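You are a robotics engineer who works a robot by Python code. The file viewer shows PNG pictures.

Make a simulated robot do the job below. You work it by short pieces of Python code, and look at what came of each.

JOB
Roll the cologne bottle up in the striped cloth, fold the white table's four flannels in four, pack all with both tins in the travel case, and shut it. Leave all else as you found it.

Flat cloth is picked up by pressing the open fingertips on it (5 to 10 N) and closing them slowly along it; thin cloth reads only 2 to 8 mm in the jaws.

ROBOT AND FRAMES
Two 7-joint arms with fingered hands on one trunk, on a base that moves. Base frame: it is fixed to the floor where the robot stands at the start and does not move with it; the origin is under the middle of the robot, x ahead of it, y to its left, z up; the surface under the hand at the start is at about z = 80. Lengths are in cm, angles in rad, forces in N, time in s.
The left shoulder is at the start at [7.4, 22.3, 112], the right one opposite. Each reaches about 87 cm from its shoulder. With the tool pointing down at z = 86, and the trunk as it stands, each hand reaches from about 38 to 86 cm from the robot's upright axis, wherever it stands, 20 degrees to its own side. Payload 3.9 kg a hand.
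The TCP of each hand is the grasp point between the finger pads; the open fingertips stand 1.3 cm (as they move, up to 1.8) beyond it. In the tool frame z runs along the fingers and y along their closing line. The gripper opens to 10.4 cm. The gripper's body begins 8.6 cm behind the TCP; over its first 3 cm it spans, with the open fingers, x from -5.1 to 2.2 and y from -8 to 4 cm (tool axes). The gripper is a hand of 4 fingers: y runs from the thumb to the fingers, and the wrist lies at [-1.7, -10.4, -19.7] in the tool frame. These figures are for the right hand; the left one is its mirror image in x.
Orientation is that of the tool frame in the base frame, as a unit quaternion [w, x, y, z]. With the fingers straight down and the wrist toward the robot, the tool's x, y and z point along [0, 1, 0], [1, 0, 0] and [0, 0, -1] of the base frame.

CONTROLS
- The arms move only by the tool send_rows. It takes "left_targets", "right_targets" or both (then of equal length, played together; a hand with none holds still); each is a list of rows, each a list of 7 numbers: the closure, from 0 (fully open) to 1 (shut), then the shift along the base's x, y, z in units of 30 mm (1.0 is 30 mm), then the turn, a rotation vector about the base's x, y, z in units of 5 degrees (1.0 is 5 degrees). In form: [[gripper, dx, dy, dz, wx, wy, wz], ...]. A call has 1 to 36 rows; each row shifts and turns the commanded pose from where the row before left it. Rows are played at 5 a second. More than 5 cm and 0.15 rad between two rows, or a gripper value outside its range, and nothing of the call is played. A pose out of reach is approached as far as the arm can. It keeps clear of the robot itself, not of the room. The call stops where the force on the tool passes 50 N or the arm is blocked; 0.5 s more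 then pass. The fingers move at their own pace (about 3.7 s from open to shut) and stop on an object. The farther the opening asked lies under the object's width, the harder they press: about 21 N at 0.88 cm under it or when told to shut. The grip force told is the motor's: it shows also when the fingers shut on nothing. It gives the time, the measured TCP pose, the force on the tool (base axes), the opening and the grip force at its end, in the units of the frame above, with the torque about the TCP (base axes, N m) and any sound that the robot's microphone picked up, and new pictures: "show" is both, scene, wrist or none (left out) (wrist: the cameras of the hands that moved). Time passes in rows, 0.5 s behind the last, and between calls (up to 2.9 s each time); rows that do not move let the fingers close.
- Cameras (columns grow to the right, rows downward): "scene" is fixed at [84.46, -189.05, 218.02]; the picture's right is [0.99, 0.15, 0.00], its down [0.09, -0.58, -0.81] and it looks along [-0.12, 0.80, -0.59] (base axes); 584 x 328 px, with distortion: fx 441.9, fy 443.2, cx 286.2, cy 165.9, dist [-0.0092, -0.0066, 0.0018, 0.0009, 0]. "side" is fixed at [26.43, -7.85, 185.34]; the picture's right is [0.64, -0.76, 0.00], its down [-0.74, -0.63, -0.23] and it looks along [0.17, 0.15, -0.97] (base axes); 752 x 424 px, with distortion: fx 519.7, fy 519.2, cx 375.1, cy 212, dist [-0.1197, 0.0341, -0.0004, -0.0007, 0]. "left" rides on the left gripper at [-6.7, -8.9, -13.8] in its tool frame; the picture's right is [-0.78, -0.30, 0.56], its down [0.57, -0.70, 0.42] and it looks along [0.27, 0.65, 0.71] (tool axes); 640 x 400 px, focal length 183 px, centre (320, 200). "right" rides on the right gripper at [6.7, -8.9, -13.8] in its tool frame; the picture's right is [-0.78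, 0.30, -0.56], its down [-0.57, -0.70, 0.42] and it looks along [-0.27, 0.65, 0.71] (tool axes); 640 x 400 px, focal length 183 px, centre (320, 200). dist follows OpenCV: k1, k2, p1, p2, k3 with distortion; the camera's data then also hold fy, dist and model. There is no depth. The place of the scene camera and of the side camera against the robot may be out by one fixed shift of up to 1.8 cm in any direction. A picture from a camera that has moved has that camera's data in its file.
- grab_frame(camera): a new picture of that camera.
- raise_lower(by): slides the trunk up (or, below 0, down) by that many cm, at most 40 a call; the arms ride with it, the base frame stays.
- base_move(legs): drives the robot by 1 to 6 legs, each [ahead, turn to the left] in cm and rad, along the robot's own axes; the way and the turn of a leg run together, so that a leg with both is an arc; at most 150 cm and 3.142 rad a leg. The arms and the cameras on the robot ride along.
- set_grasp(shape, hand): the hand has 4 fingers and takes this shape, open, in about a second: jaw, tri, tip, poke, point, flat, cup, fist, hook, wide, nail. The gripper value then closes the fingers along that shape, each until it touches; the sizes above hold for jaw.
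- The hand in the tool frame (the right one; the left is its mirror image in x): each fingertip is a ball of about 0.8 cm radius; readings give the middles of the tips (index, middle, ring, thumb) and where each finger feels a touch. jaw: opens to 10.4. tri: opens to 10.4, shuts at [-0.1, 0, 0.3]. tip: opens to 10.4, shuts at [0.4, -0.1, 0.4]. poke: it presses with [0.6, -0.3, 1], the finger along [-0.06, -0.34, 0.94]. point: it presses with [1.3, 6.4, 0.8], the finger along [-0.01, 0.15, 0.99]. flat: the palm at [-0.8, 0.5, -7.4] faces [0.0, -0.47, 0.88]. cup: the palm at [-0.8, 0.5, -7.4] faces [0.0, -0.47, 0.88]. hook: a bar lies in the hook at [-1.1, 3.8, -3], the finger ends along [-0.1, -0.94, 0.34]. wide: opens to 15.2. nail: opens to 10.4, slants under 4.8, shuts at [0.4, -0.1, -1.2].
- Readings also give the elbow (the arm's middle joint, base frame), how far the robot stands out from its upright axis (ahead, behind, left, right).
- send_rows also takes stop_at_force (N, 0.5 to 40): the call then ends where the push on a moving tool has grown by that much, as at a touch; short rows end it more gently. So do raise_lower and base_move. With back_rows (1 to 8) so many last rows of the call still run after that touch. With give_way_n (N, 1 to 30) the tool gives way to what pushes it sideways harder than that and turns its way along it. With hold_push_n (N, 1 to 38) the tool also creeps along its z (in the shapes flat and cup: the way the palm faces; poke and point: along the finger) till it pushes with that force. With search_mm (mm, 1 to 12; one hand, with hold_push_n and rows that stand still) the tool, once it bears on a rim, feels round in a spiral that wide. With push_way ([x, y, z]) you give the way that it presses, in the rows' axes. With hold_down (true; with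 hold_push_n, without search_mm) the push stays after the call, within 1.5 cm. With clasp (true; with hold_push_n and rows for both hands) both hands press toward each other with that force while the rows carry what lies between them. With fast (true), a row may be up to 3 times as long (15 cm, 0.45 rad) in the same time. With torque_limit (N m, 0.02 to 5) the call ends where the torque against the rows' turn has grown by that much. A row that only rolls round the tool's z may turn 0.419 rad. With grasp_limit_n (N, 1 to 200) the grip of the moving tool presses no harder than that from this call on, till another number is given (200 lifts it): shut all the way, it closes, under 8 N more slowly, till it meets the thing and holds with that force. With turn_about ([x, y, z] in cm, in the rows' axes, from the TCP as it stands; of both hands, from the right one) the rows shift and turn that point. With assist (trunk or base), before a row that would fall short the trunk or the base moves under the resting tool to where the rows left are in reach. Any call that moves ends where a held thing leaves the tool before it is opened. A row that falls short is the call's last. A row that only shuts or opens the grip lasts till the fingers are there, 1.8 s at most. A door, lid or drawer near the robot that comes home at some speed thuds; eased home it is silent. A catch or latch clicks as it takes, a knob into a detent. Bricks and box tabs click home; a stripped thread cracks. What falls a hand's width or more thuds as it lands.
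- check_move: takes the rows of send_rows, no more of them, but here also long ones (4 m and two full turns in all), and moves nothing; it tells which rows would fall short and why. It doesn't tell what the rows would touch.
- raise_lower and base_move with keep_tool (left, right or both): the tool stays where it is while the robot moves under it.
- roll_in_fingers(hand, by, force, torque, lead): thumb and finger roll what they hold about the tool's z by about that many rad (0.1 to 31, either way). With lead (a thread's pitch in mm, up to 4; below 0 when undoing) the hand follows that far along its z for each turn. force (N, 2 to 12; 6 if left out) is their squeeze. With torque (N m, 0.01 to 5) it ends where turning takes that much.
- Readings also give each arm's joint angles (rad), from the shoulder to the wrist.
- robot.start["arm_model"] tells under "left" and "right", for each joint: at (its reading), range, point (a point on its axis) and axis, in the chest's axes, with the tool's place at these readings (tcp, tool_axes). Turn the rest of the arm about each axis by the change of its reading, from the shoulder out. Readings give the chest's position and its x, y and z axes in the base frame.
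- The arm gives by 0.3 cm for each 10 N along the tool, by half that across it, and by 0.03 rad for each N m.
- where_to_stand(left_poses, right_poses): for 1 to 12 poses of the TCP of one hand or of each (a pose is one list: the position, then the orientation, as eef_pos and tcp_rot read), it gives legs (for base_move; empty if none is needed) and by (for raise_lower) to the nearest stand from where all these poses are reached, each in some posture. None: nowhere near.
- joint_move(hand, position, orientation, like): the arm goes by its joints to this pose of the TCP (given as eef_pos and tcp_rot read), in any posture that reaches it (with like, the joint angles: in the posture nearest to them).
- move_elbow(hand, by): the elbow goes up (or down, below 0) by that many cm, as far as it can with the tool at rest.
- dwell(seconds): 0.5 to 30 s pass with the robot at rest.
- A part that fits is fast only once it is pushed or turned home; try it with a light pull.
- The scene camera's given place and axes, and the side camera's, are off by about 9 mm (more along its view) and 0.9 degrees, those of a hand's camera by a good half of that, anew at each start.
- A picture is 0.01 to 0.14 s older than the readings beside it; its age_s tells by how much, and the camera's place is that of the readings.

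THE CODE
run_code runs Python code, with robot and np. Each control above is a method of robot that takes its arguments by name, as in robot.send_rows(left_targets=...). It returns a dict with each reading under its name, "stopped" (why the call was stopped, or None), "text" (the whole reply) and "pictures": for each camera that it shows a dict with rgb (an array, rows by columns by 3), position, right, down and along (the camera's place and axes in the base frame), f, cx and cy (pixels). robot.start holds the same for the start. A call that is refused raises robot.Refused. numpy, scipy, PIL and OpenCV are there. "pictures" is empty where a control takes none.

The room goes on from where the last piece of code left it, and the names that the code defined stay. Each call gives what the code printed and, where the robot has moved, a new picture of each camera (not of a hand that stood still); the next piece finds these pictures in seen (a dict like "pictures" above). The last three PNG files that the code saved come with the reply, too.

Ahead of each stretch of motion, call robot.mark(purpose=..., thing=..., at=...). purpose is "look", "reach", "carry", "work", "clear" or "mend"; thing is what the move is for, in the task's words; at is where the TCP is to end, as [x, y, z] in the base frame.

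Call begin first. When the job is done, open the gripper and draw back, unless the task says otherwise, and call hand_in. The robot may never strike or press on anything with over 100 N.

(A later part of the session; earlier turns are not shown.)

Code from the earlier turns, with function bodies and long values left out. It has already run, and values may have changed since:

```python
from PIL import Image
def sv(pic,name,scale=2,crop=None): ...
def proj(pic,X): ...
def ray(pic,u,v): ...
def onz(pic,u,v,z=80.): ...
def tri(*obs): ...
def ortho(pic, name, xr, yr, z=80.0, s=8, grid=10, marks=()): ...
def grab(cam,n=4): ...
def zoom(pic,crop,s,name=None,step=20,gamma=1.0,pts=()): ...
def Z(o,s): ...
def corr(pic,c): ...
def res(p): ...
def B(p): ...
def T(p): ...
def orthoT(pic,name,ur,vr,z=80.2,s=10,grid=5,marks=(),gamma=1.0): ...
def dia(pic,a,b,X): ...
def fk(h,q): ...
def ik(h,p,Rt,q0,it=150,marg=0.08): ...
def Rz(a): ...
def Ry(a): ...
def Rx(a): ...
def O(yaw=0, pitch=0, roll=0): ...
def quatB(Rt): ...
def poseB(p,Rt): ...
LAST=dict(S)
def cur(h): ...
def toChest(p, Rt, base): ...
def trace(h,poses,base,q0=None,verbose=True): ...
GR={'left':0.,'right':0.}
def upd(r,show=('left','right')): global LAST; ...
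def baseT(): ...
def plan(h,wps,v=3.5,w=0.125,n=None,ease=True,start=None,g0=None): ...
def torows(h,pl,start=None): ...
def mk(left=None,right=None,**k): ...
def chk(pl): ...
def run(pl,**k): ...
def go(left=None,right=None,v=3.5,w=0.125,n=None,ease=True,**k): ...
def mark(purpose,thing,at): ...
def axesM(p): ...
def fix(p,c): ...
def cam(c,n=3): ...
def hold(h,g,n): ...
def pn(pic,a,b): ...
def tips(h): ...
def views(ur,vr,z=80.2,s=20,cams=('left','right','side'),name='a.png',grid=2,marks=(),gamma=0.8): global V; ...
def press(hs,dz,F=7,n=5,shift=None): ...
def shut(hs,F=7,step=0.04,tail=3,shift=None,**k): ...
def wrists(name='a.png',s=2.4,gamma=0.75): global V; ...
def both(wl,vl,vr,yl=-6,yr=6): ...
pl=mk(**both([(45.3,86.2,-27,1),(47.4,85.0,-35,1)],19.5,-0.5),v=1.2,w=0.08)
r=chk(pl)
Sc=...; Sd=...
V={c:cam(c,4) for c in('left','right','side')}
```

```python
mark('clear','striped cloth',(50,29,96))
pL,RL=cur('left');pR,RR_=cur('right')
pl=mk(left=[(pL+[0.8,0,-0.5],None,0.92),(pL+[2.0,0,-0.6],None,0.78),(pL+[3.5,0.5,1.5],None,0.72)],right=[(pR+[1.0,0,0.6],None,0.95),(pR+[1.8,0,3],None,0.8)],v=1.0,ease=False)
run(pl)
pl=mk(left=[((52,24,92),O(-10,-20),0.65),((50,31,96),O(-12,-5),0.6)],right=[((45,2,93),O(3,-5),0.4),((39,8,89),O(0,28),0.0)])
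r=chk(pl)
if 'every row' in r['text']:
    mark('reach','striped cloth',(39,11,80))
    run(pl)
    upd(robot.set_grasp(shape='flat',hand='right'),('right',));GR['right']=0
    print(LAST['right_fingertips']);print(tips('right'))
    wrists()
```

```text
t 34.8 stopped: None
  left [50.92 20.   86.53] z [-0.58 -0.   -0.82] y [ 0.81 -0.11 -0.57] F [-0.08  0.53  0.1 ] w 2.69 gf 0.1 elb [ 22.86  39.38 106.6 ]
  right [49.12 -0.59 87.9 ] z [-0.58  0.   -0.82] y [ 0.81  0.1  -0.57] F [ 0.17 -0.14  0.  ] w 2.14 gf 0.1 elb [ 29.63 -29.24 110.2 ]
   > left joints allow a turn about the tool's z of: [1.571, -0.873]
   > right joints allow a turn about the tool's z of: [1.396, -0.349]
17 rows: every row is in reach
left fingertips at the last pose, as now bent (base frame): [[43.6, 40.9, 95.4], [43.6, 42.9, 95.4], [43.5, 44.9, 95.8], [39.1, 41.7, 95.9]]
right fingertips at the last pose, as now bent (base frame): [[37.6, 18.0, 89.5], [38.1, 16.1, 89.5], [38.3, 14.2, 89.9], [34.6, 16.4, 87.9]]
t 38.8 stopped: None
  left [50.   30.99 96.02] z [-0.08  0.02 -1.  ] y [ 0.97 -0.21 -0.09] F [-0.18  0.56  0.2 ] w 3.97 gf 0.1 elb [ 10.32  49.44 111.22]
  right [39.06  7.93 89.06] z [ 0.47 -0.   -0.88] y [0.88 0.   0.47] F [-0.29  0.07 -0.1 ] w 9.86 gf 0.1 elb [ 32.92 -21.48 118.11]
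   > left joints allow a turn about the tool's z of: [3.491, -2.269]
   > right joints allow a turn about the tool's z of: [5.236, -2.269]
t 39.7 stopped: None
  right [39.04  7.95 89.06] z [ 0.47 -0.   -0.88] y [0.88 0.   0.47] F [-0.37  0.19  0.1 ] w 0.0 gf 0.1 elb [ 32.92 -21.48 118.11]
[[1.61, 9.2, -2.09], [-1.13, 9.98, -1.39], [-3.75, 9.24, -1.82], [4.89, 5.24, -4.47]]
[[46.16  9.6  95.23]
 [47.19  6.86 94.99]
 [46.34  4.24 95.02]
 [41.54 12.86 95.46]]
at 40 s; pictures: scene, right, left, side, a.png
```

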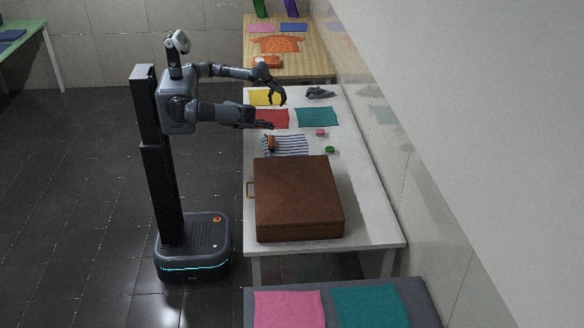

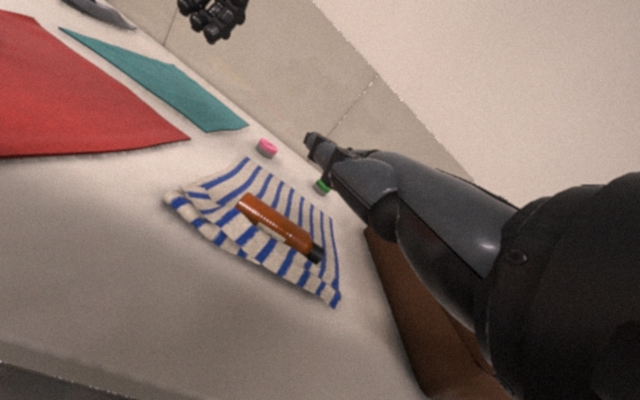

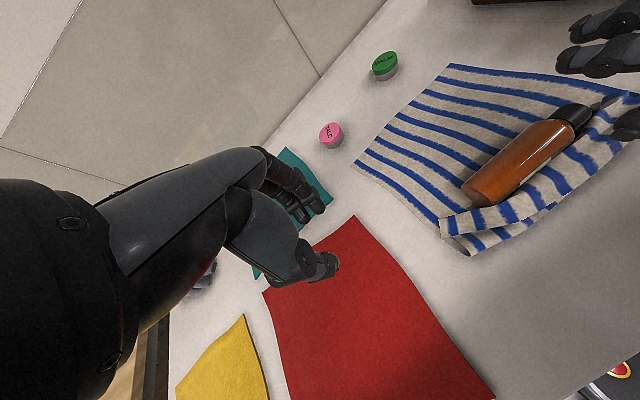

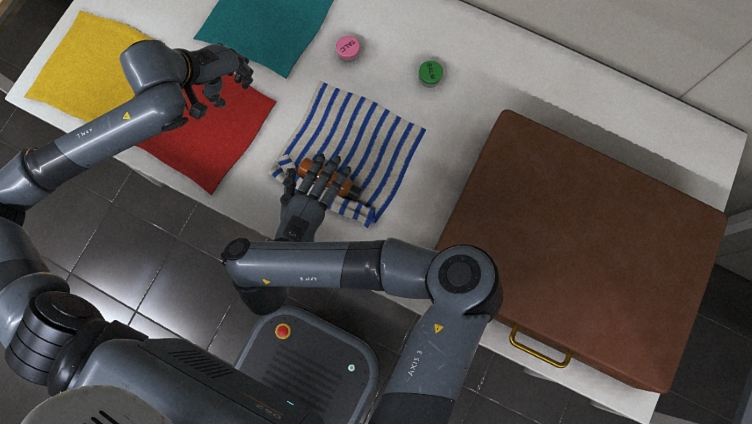

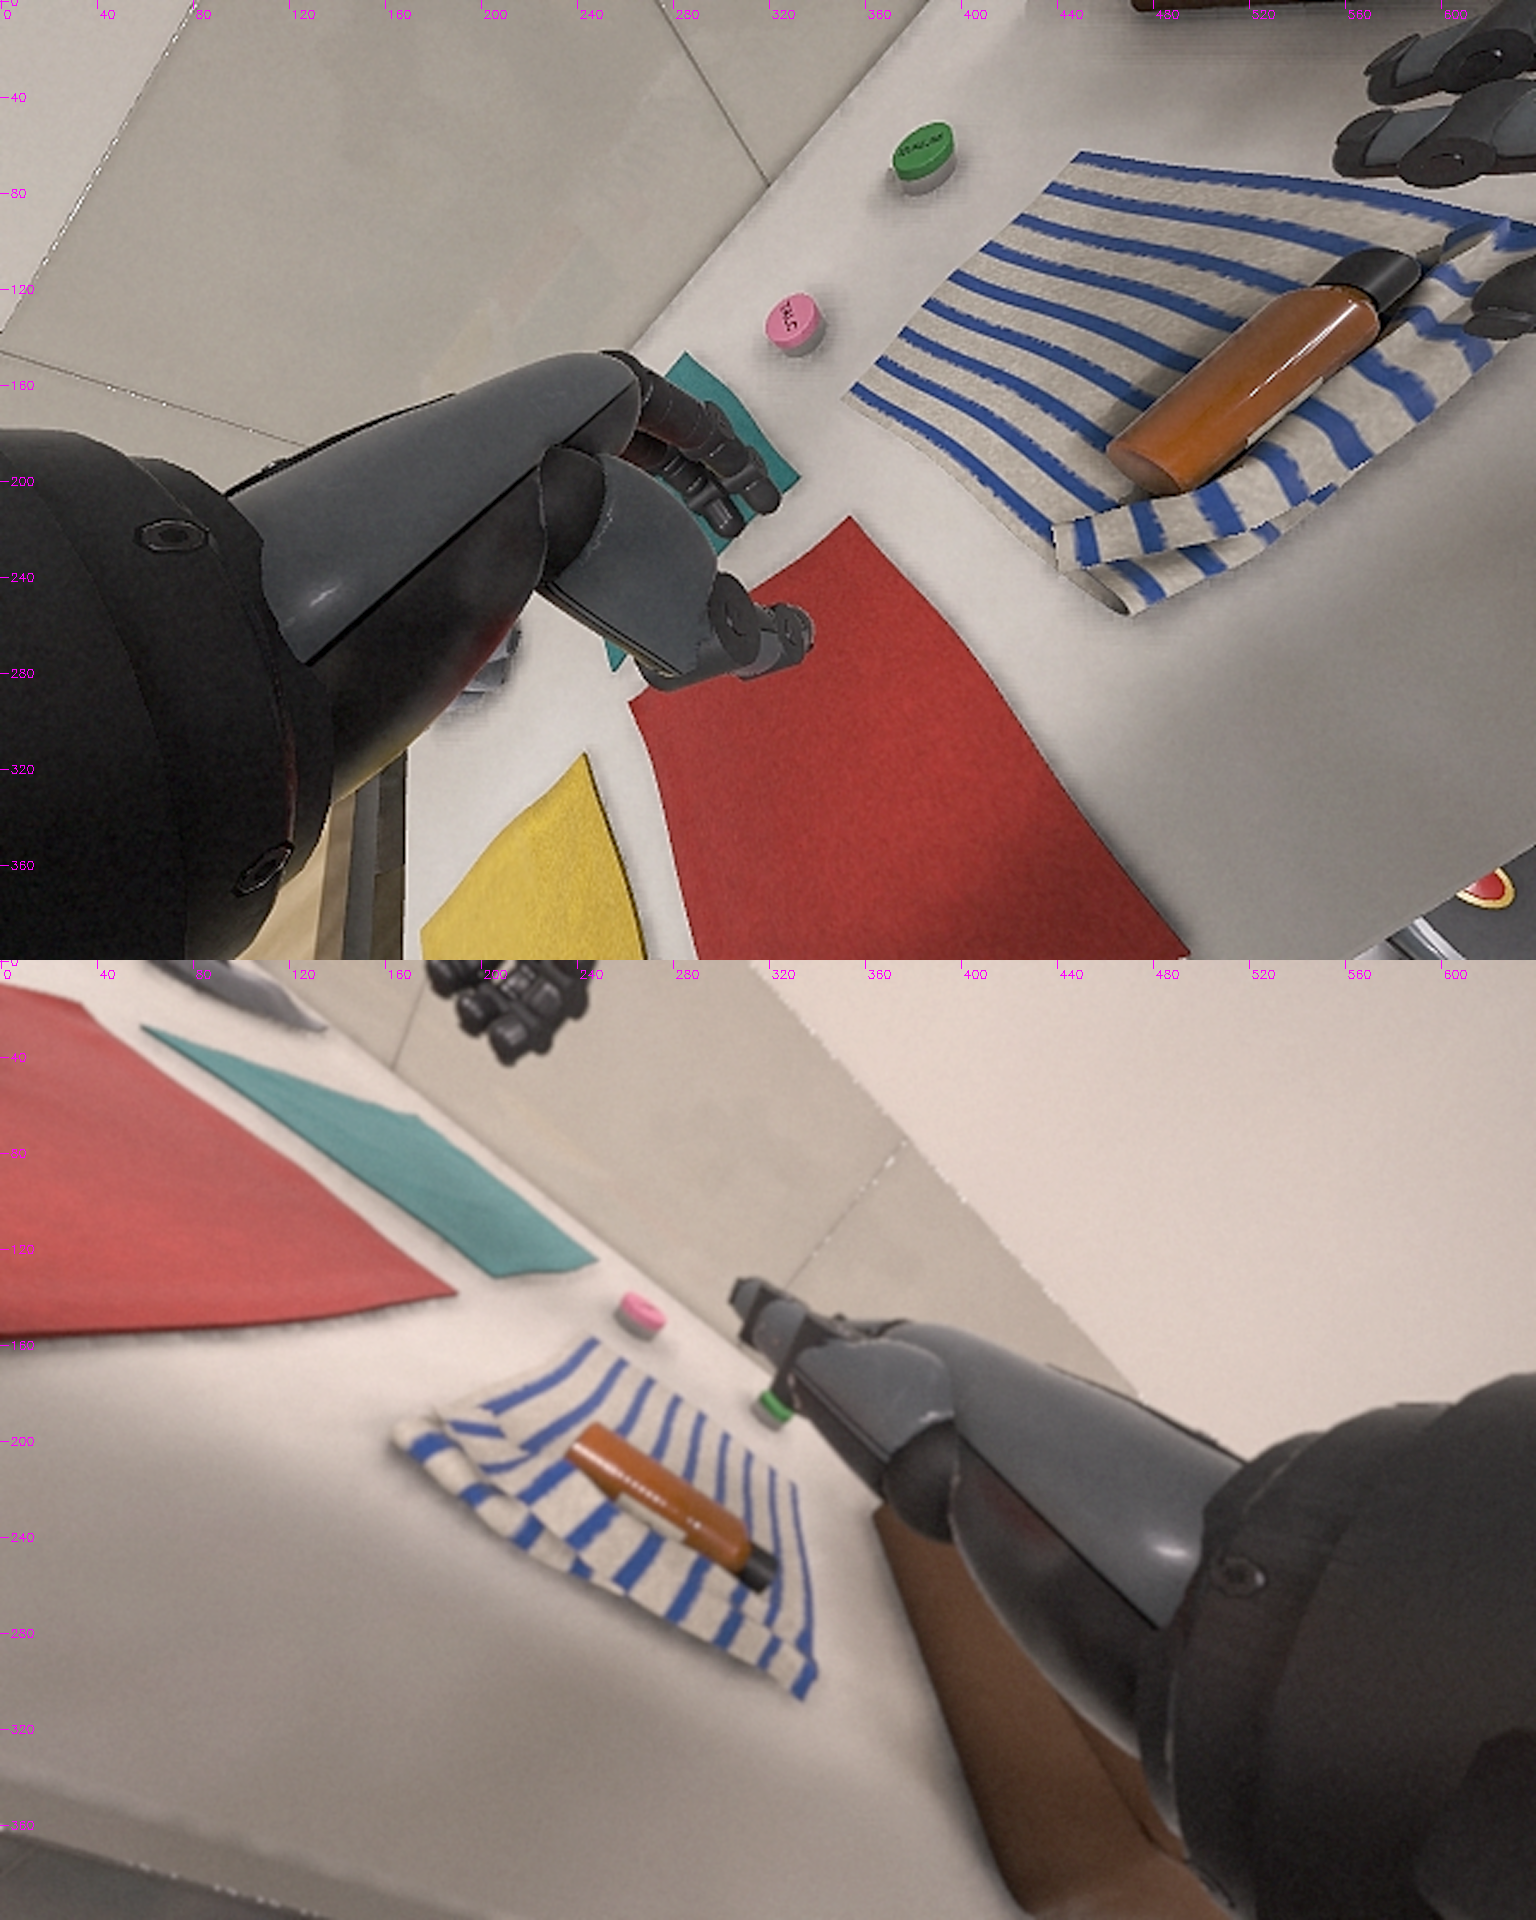

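```python
V={c:cam(c,4) for c in('left','right','side')}
Image.fromarray(np.vstack([orthoT(V[c],None,(34,52),(-8,26),81.2,32,2,(),0.7) for c in V])).save('a.png')
zoom(V['left'],(420,60,640,280),6,'b.png',20,0.7)
zoom(V['right'],(150,160,360,320),6,'c.png',20,0.7)
```

```text
at 40 s; pictures: a.png, b.png, c.png
```

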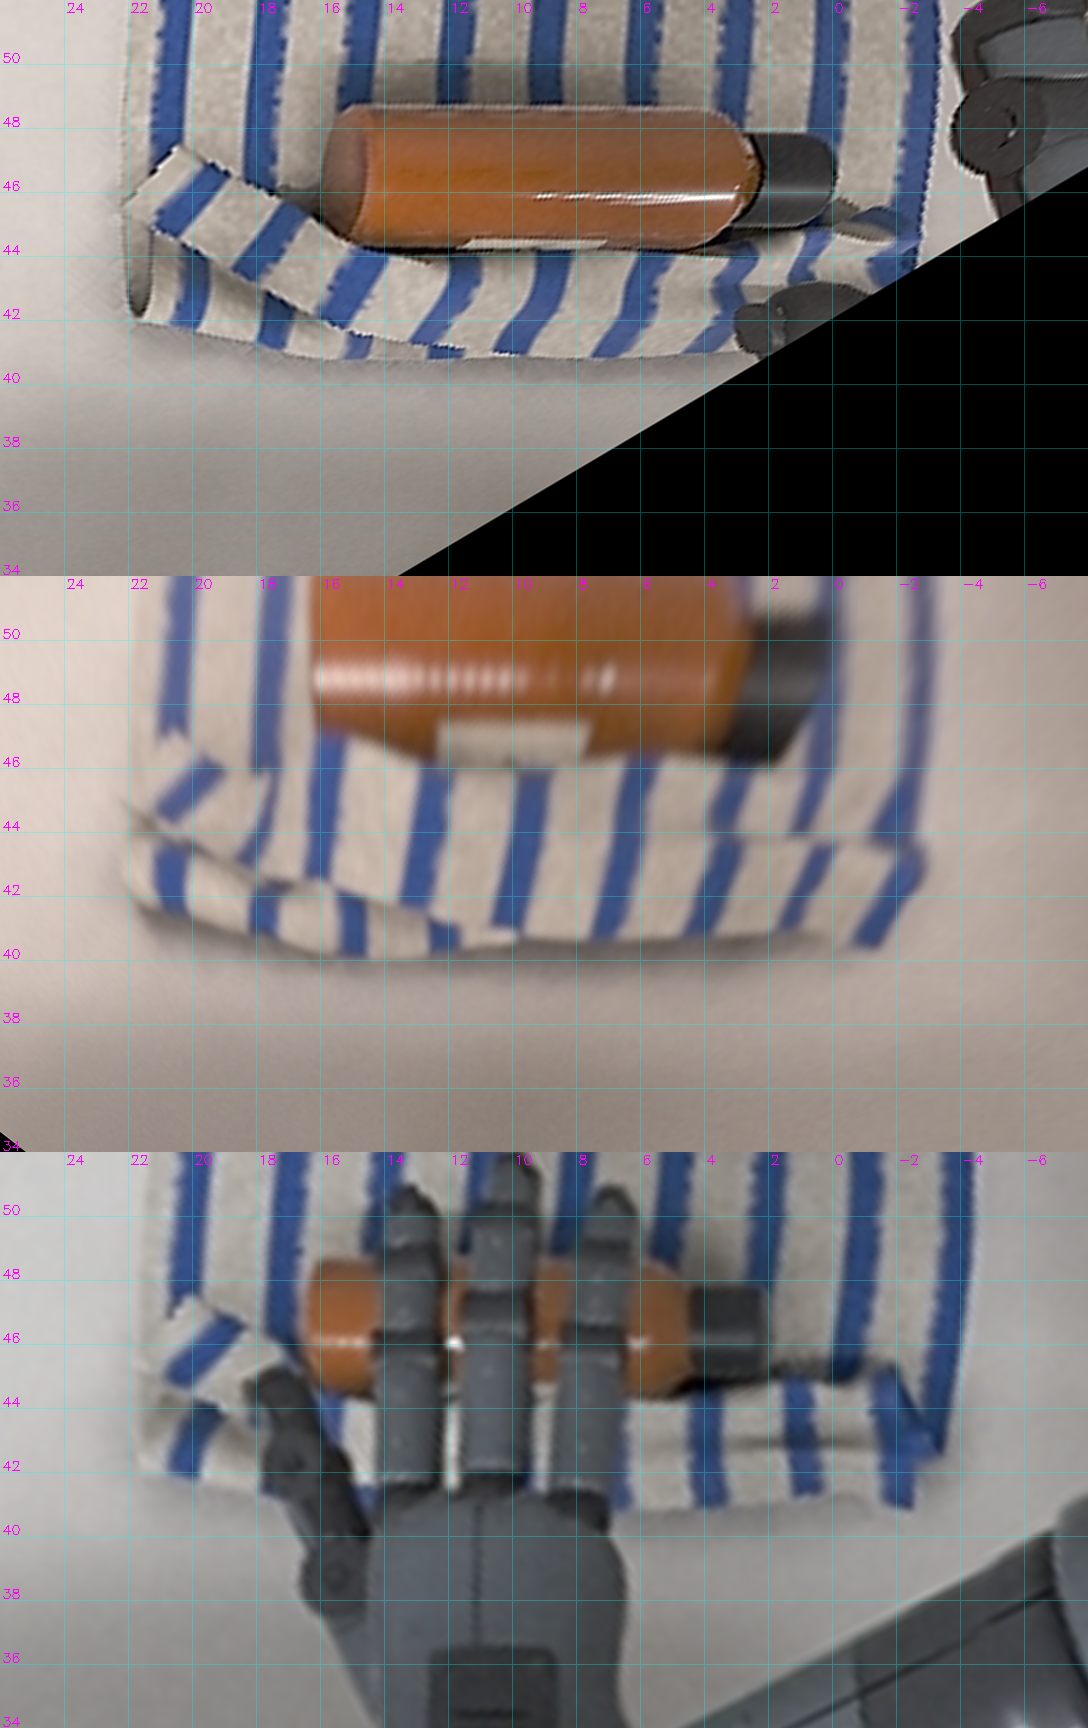

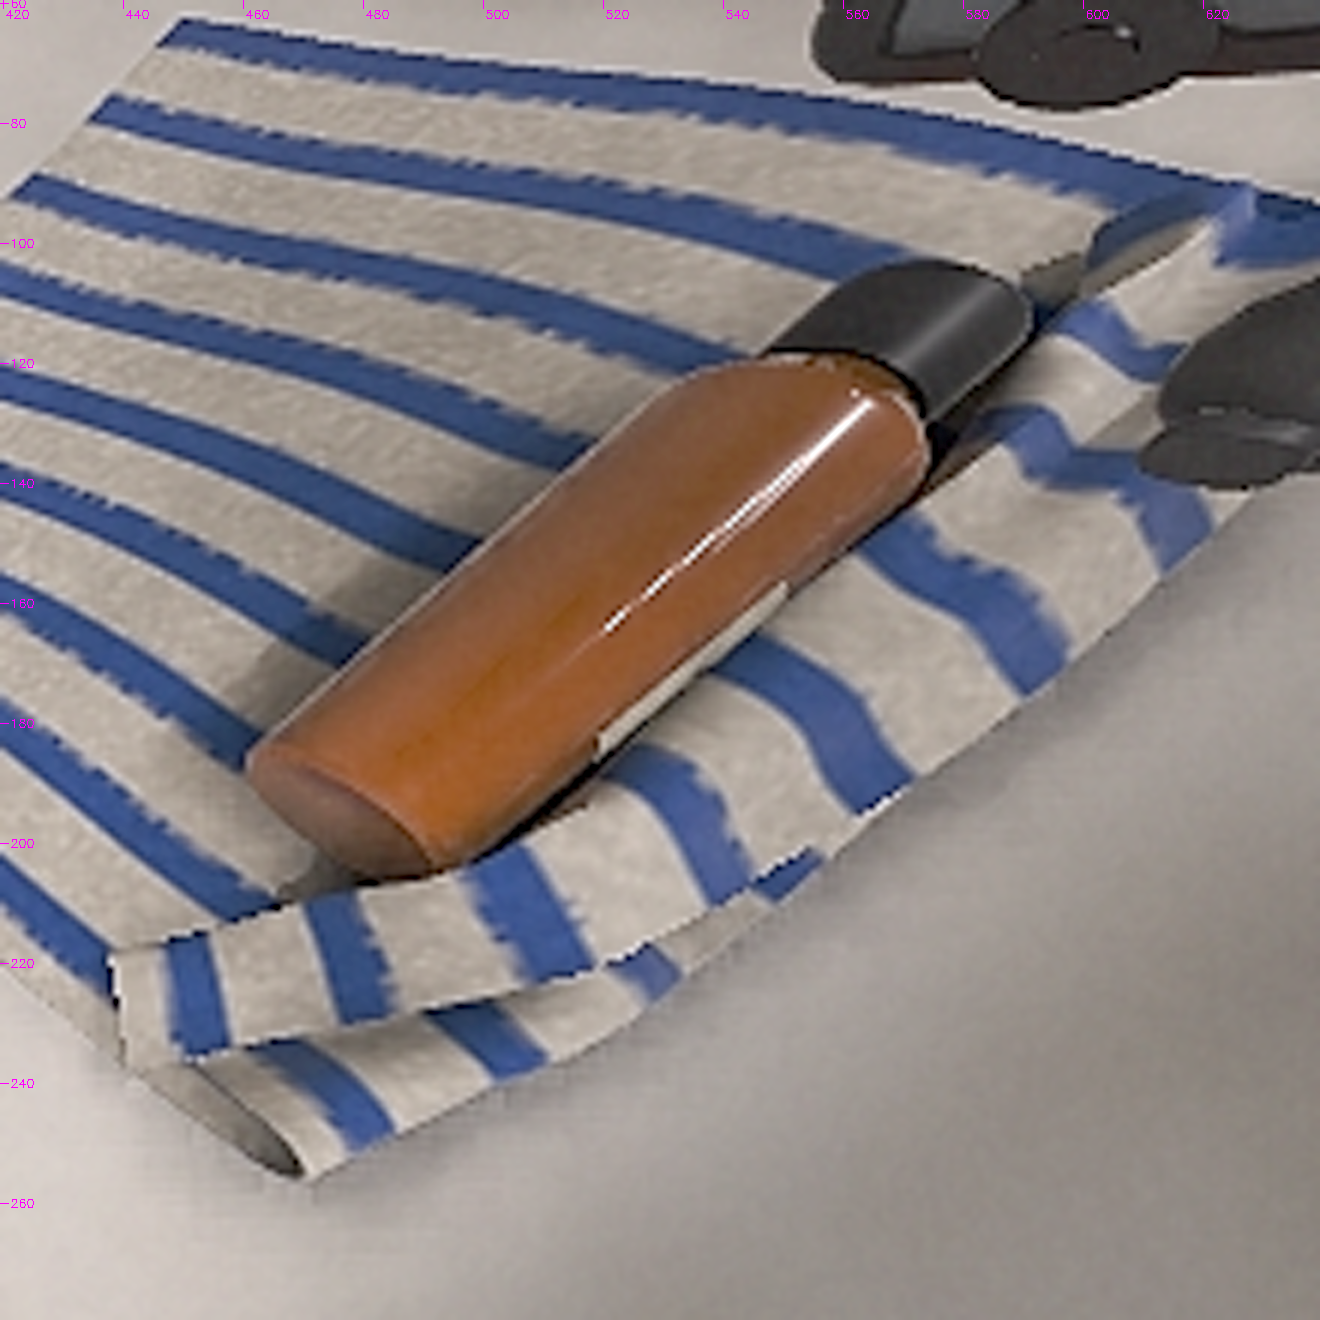

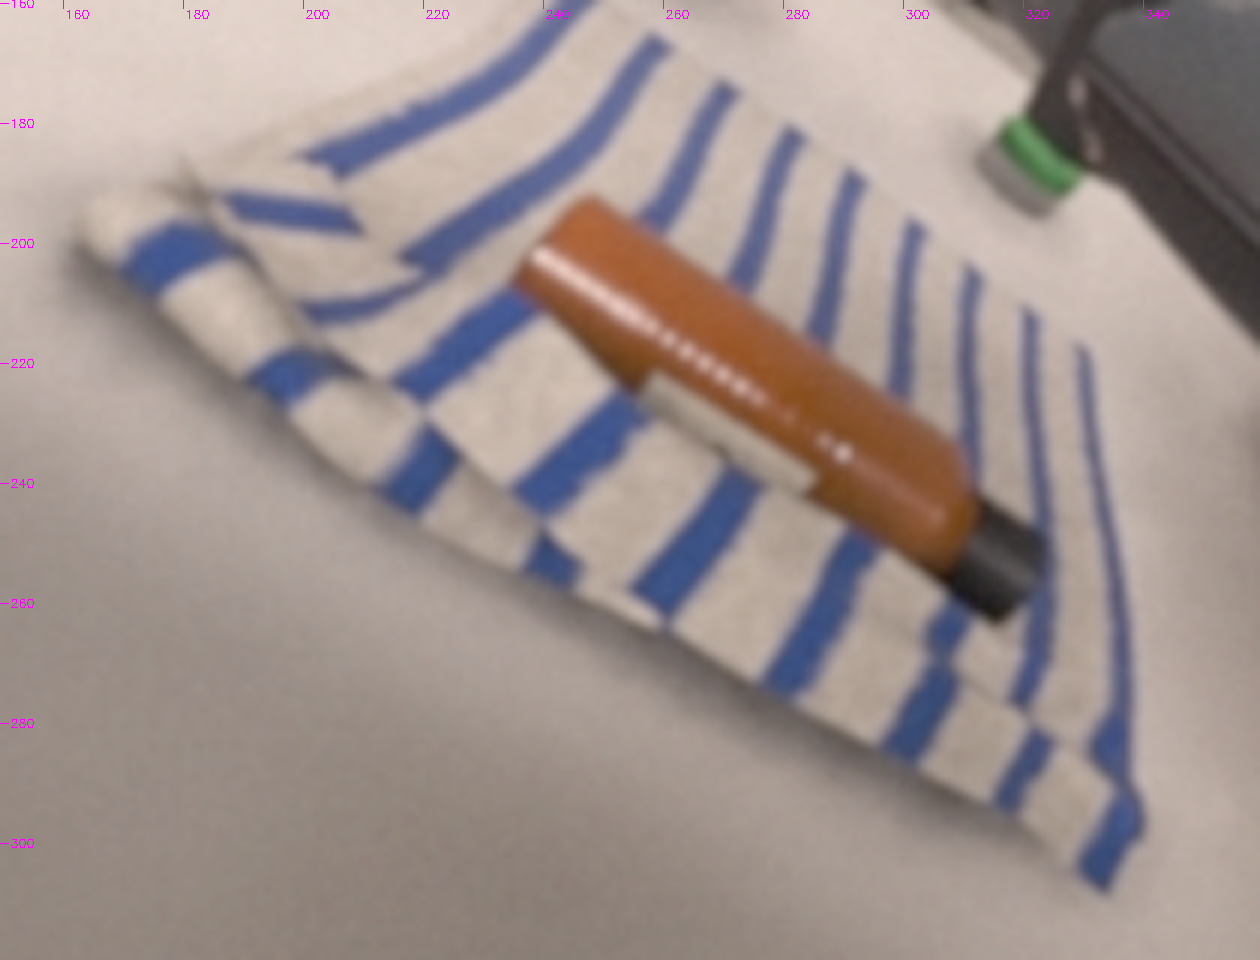

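```python
mark('mend','striped cloth',(45.5,-0.5,82.5))
upd(robot.set_grasp(shape='jaw',hand='right'),('right',));GR['right']=0
def G(w):return 1-w/10.4
def at_tip(tip,Rt,off): return np.array(tip,float)-Rt@np.array(off)
W=4.8;thumb=(0,-(W/2+0.87),0.33)
RLp=O(-6,14);RRp=O(6,14)
pl=mk(left=[(at_tip((45.2,19.6,83.6),RLp,thumb),RLp,G(W))],right=[(at_tip((39.5,2,86.5),O(4,20),thumb),O(4,20),0.3),(at_tip((42.0,-0.8,83.6),RRp,thumb),RRp,G(W))])
r=chk(pl)
if 'every row' in r['text']:
    run(pl);print(tips('left'),tips('right'))
    views((36,54),(-8,26),81.0,28,marks=list(tips('left'))+list(tips('right')),gamma=0.7)
```

```text
t 40.6 stopped: None
  right [39.04  7.96 89.05] z [ 0.47 -0.   -0.88] y [0.88 0.   0.47] F [-0.58  0.14  0.  ] w 9.98 gf 0.0 elb [ 32.92 -21.48 118.11]
12 rows: every row is in reach
left fingertips at the last pose, as now bent (base frame): [[45.4, 29.4, 84.9], [45.2, 31.4, 85.0], [44.8, 33.5, 85.4], [39.7, 29.6, 83.7]]
right fingertips at the last pose, as now bent (base frame): [[49.0, 13.1, 86.0], [50.0, 11.0, 85.8], [51.0, 8.8, 86.5], [38.9, 9.4, 83.1]]
t 43.5 stopped: None
  left [48.23 19.25 84.62] z [ 0.23 -0.02 -0.97] y [ 0.97 -0.1   0.24] F [0.05 0.19 0.  ] w 4.64 gf 0.0 elb [ 5.73 42.95 99.3 ]
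  right [44.99 -0.42 84.73] z [ 0.24  0.03 -0.97] y [0.96 0.1  0.24] F [-0.39  0.09  0.1 ] w 4.83 gf 0.0 elb [ 31.79 -29.67 123.9 ]
   > left joints allow a turn about the tool's z of: [4.887, -0.873]
   > right joints allow a turn about the tool's z of: [5.76, -2.618]
[[51.25 17.91 85.  ]
 [51.38 19.99 84.92]
 [51.7  22.03 85.45]
 [45.17 19.59 83.55]] [[48.12  0.87 85.06]
 [48.21 -1.17 85.17]
 [48.37 -3.29 85.5 ]
 [42.   -0.68 83.62]]
at 43 s; pictures: scene, right, left, side, a.png
```

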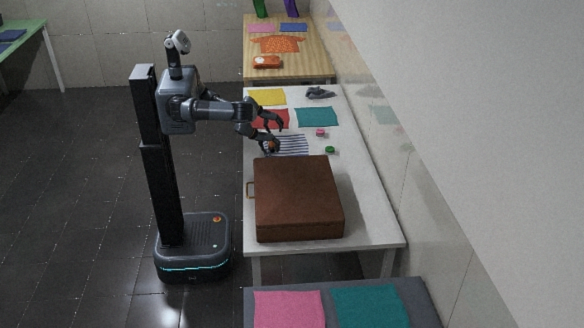

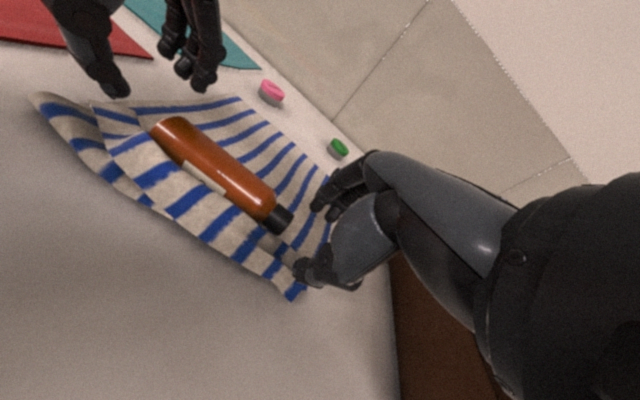

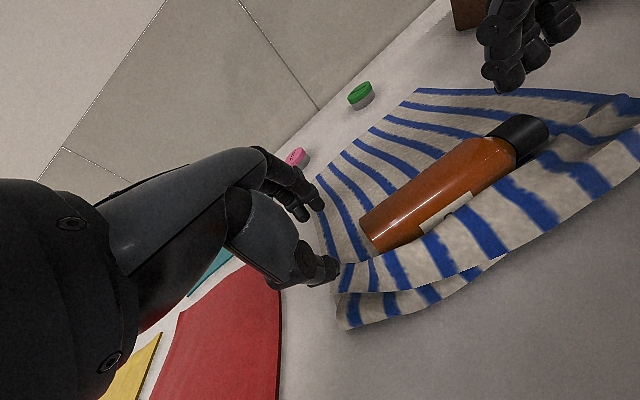

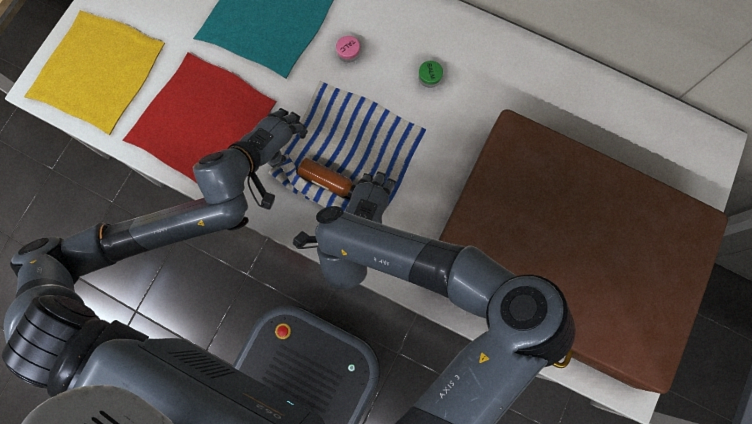

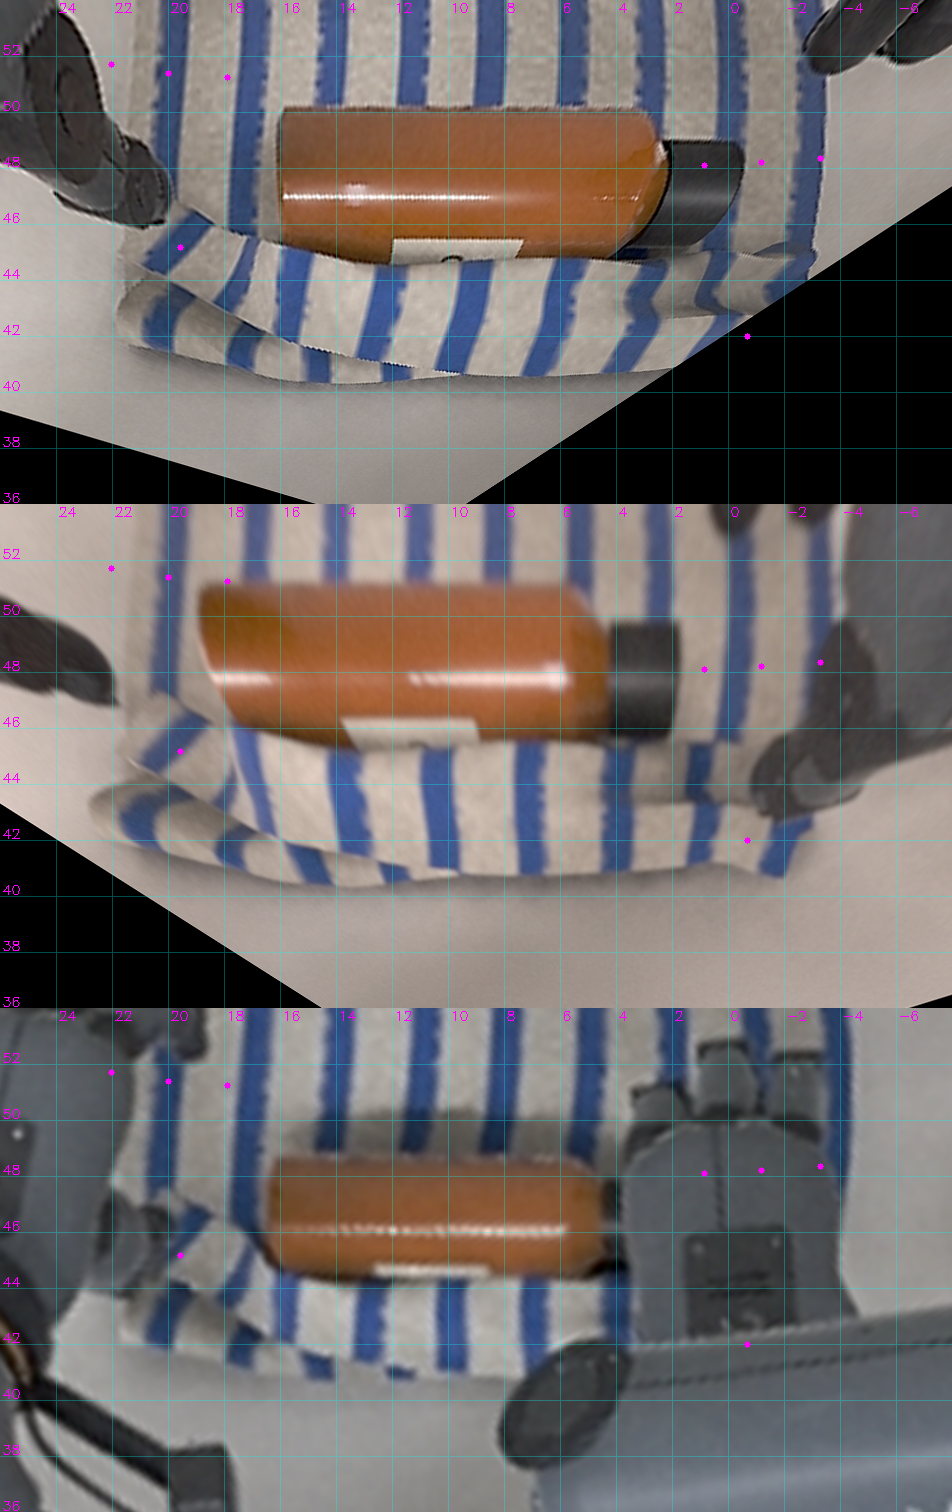

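```python
pl={}
for h,d,dv in(('left',4.8,0),('right',3.8,-0.4)):
    p,Rt=cur(h);g=GR[h]
    pl[h]=[(p+[0,dv/2,-0.9],Rt,g),(p+[0,dv,-1.7],Rt,g)]+[(p+[0,dv,-1.7],Rt,g)]*3+[(p+[-d*i/6,dv,-1.7],Rt,g) for i in range(1,7)]
run(pl,hold_push_n=2,push_way=[0,0,-1])
print(tips('left'),tips('right'))
views((30,70),(-8,26),80.4,18,marks=list(tips('left'))+list(tips('right')),gamma=0.7)
```

```text
t 46.2 stopped: None
  left [43.46 19.22 82.15] z [ 0.24 -0.02 -0.97] y [ 0.97 -0.1   0.24] F [0.46 0.2  2.7 ] w 4.58 gf 0.0 elb [ 0.96 42.85 99.  ]
  right [41.22 -0.84 82.22] z [ 0.25  0.03 -0.97] y [0.96 0.1  0.25] F [-0.54  0.33  0.1 ] w 4.83 gf 0.1 elb [ 31.97 -29.31 121.8 ]
   > left joints allow a turn about the tool's z of: [1.047, -0.873]
   > right joints allow a turn about the tool's z of: [5.76, -0.349]
[[46.47 17.89 82.53]
 [46.6  19.98 82.46]
 [46.92 22.02 82.98]
 [40.5  19.53 81.14]] [[44.35  0.45 82.55]
 [44.44 -1.59 82.66]
 [44.6  -3.71 82.99]
 [38.11 -1.17 81.25]]
at 46 s; pictures: scene, right, left, side, a.png
```

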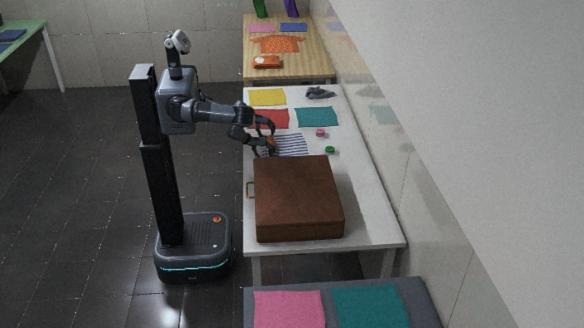

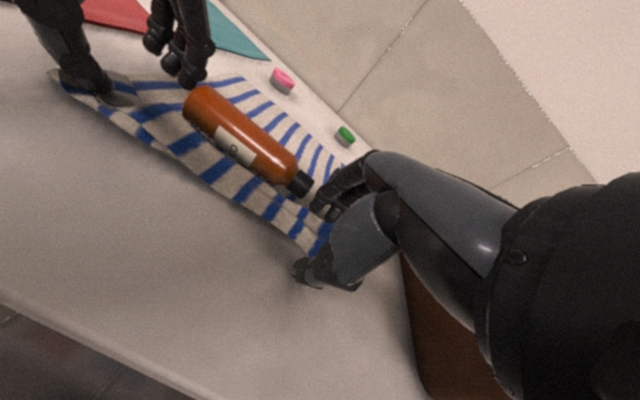

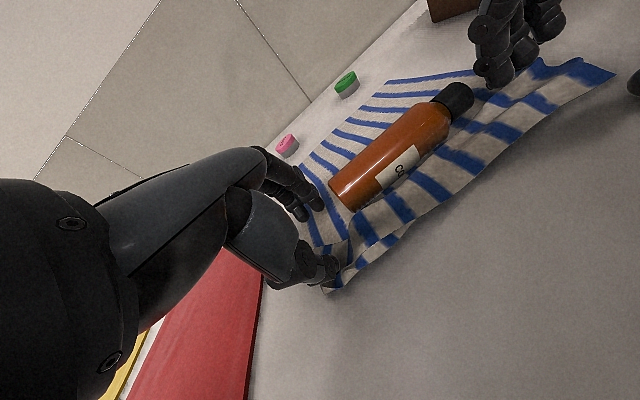

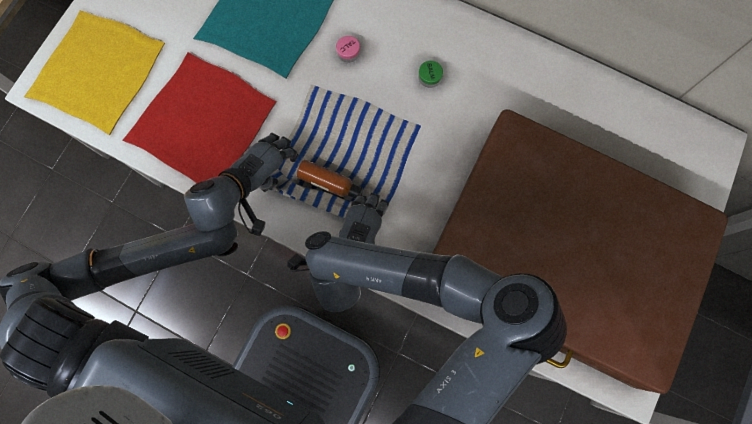

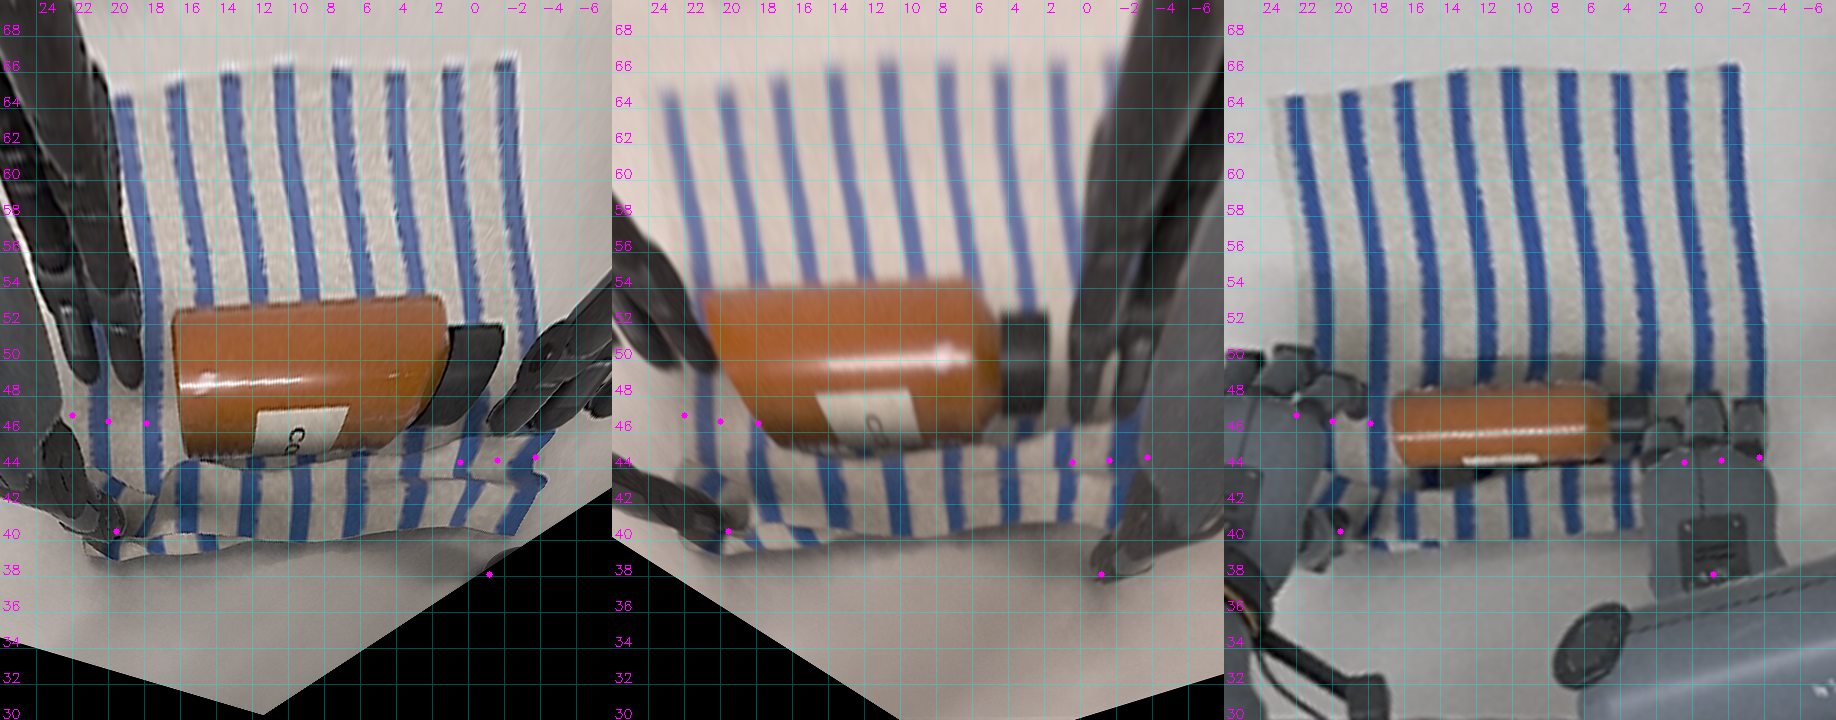

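```python
p,Rt=cur('right')
go(right=[(p+[1.0,0.1,1.3],None,None),(p+[3.1,0.3,1.2],None,None),(p+[3.2,0.3,0.2],None,None)],v=1.2)
p,Rt=cur('right')
run({'right':[(p+[0,0,-0.3],Rt,GR['right'])]*5},hold_push_n=3,push_way=[0,0,-1])
print(tips('left'),tips('right'))
wrists()
```

```text
t 47.8 stopped: None
  right [44.38 -0.57 82.39] z [ 0.24  0.03 -0.97] y [0.96 0.1  0.25] F [-0.51  0.02  0.1 ] w 4.83 gf 0.1 elb [ 32.   -29.21 122.2 ]
   > right joints allow a turn about the tool's z of: [5.76, -2.618]
t 49.0 stopped: None
  right [44.36 -0.58 82.14] z [ 0.24  0.03 -0.97] y [0.96 0.1  0.24] F [-0.57 -0.69  3.2 ] w 4.83 gf 0.0 elb [ 32.   -29.22 122.  ]
   > left_mean force: [0.89, -0.03, 3.2]
   > right_mean force: [-0.55, -0.57, 3.93]
   > right joints allow a turn about the tool's z of: [5.76, -2.618]
[[46.41 17.85 82.57]
 [46.54 19.94 82.5 ]
 [46.86 21.98 83.02]
 [40.28 19.56 81.14]] [[47.5   0.71 82.46]
 [47.59 -1.33 82.57]
 [47.75 -3.45 82.91]
 [41.25 -0.9  81.18]]
at 49 s; pictures: scene, right, side, a.png
```

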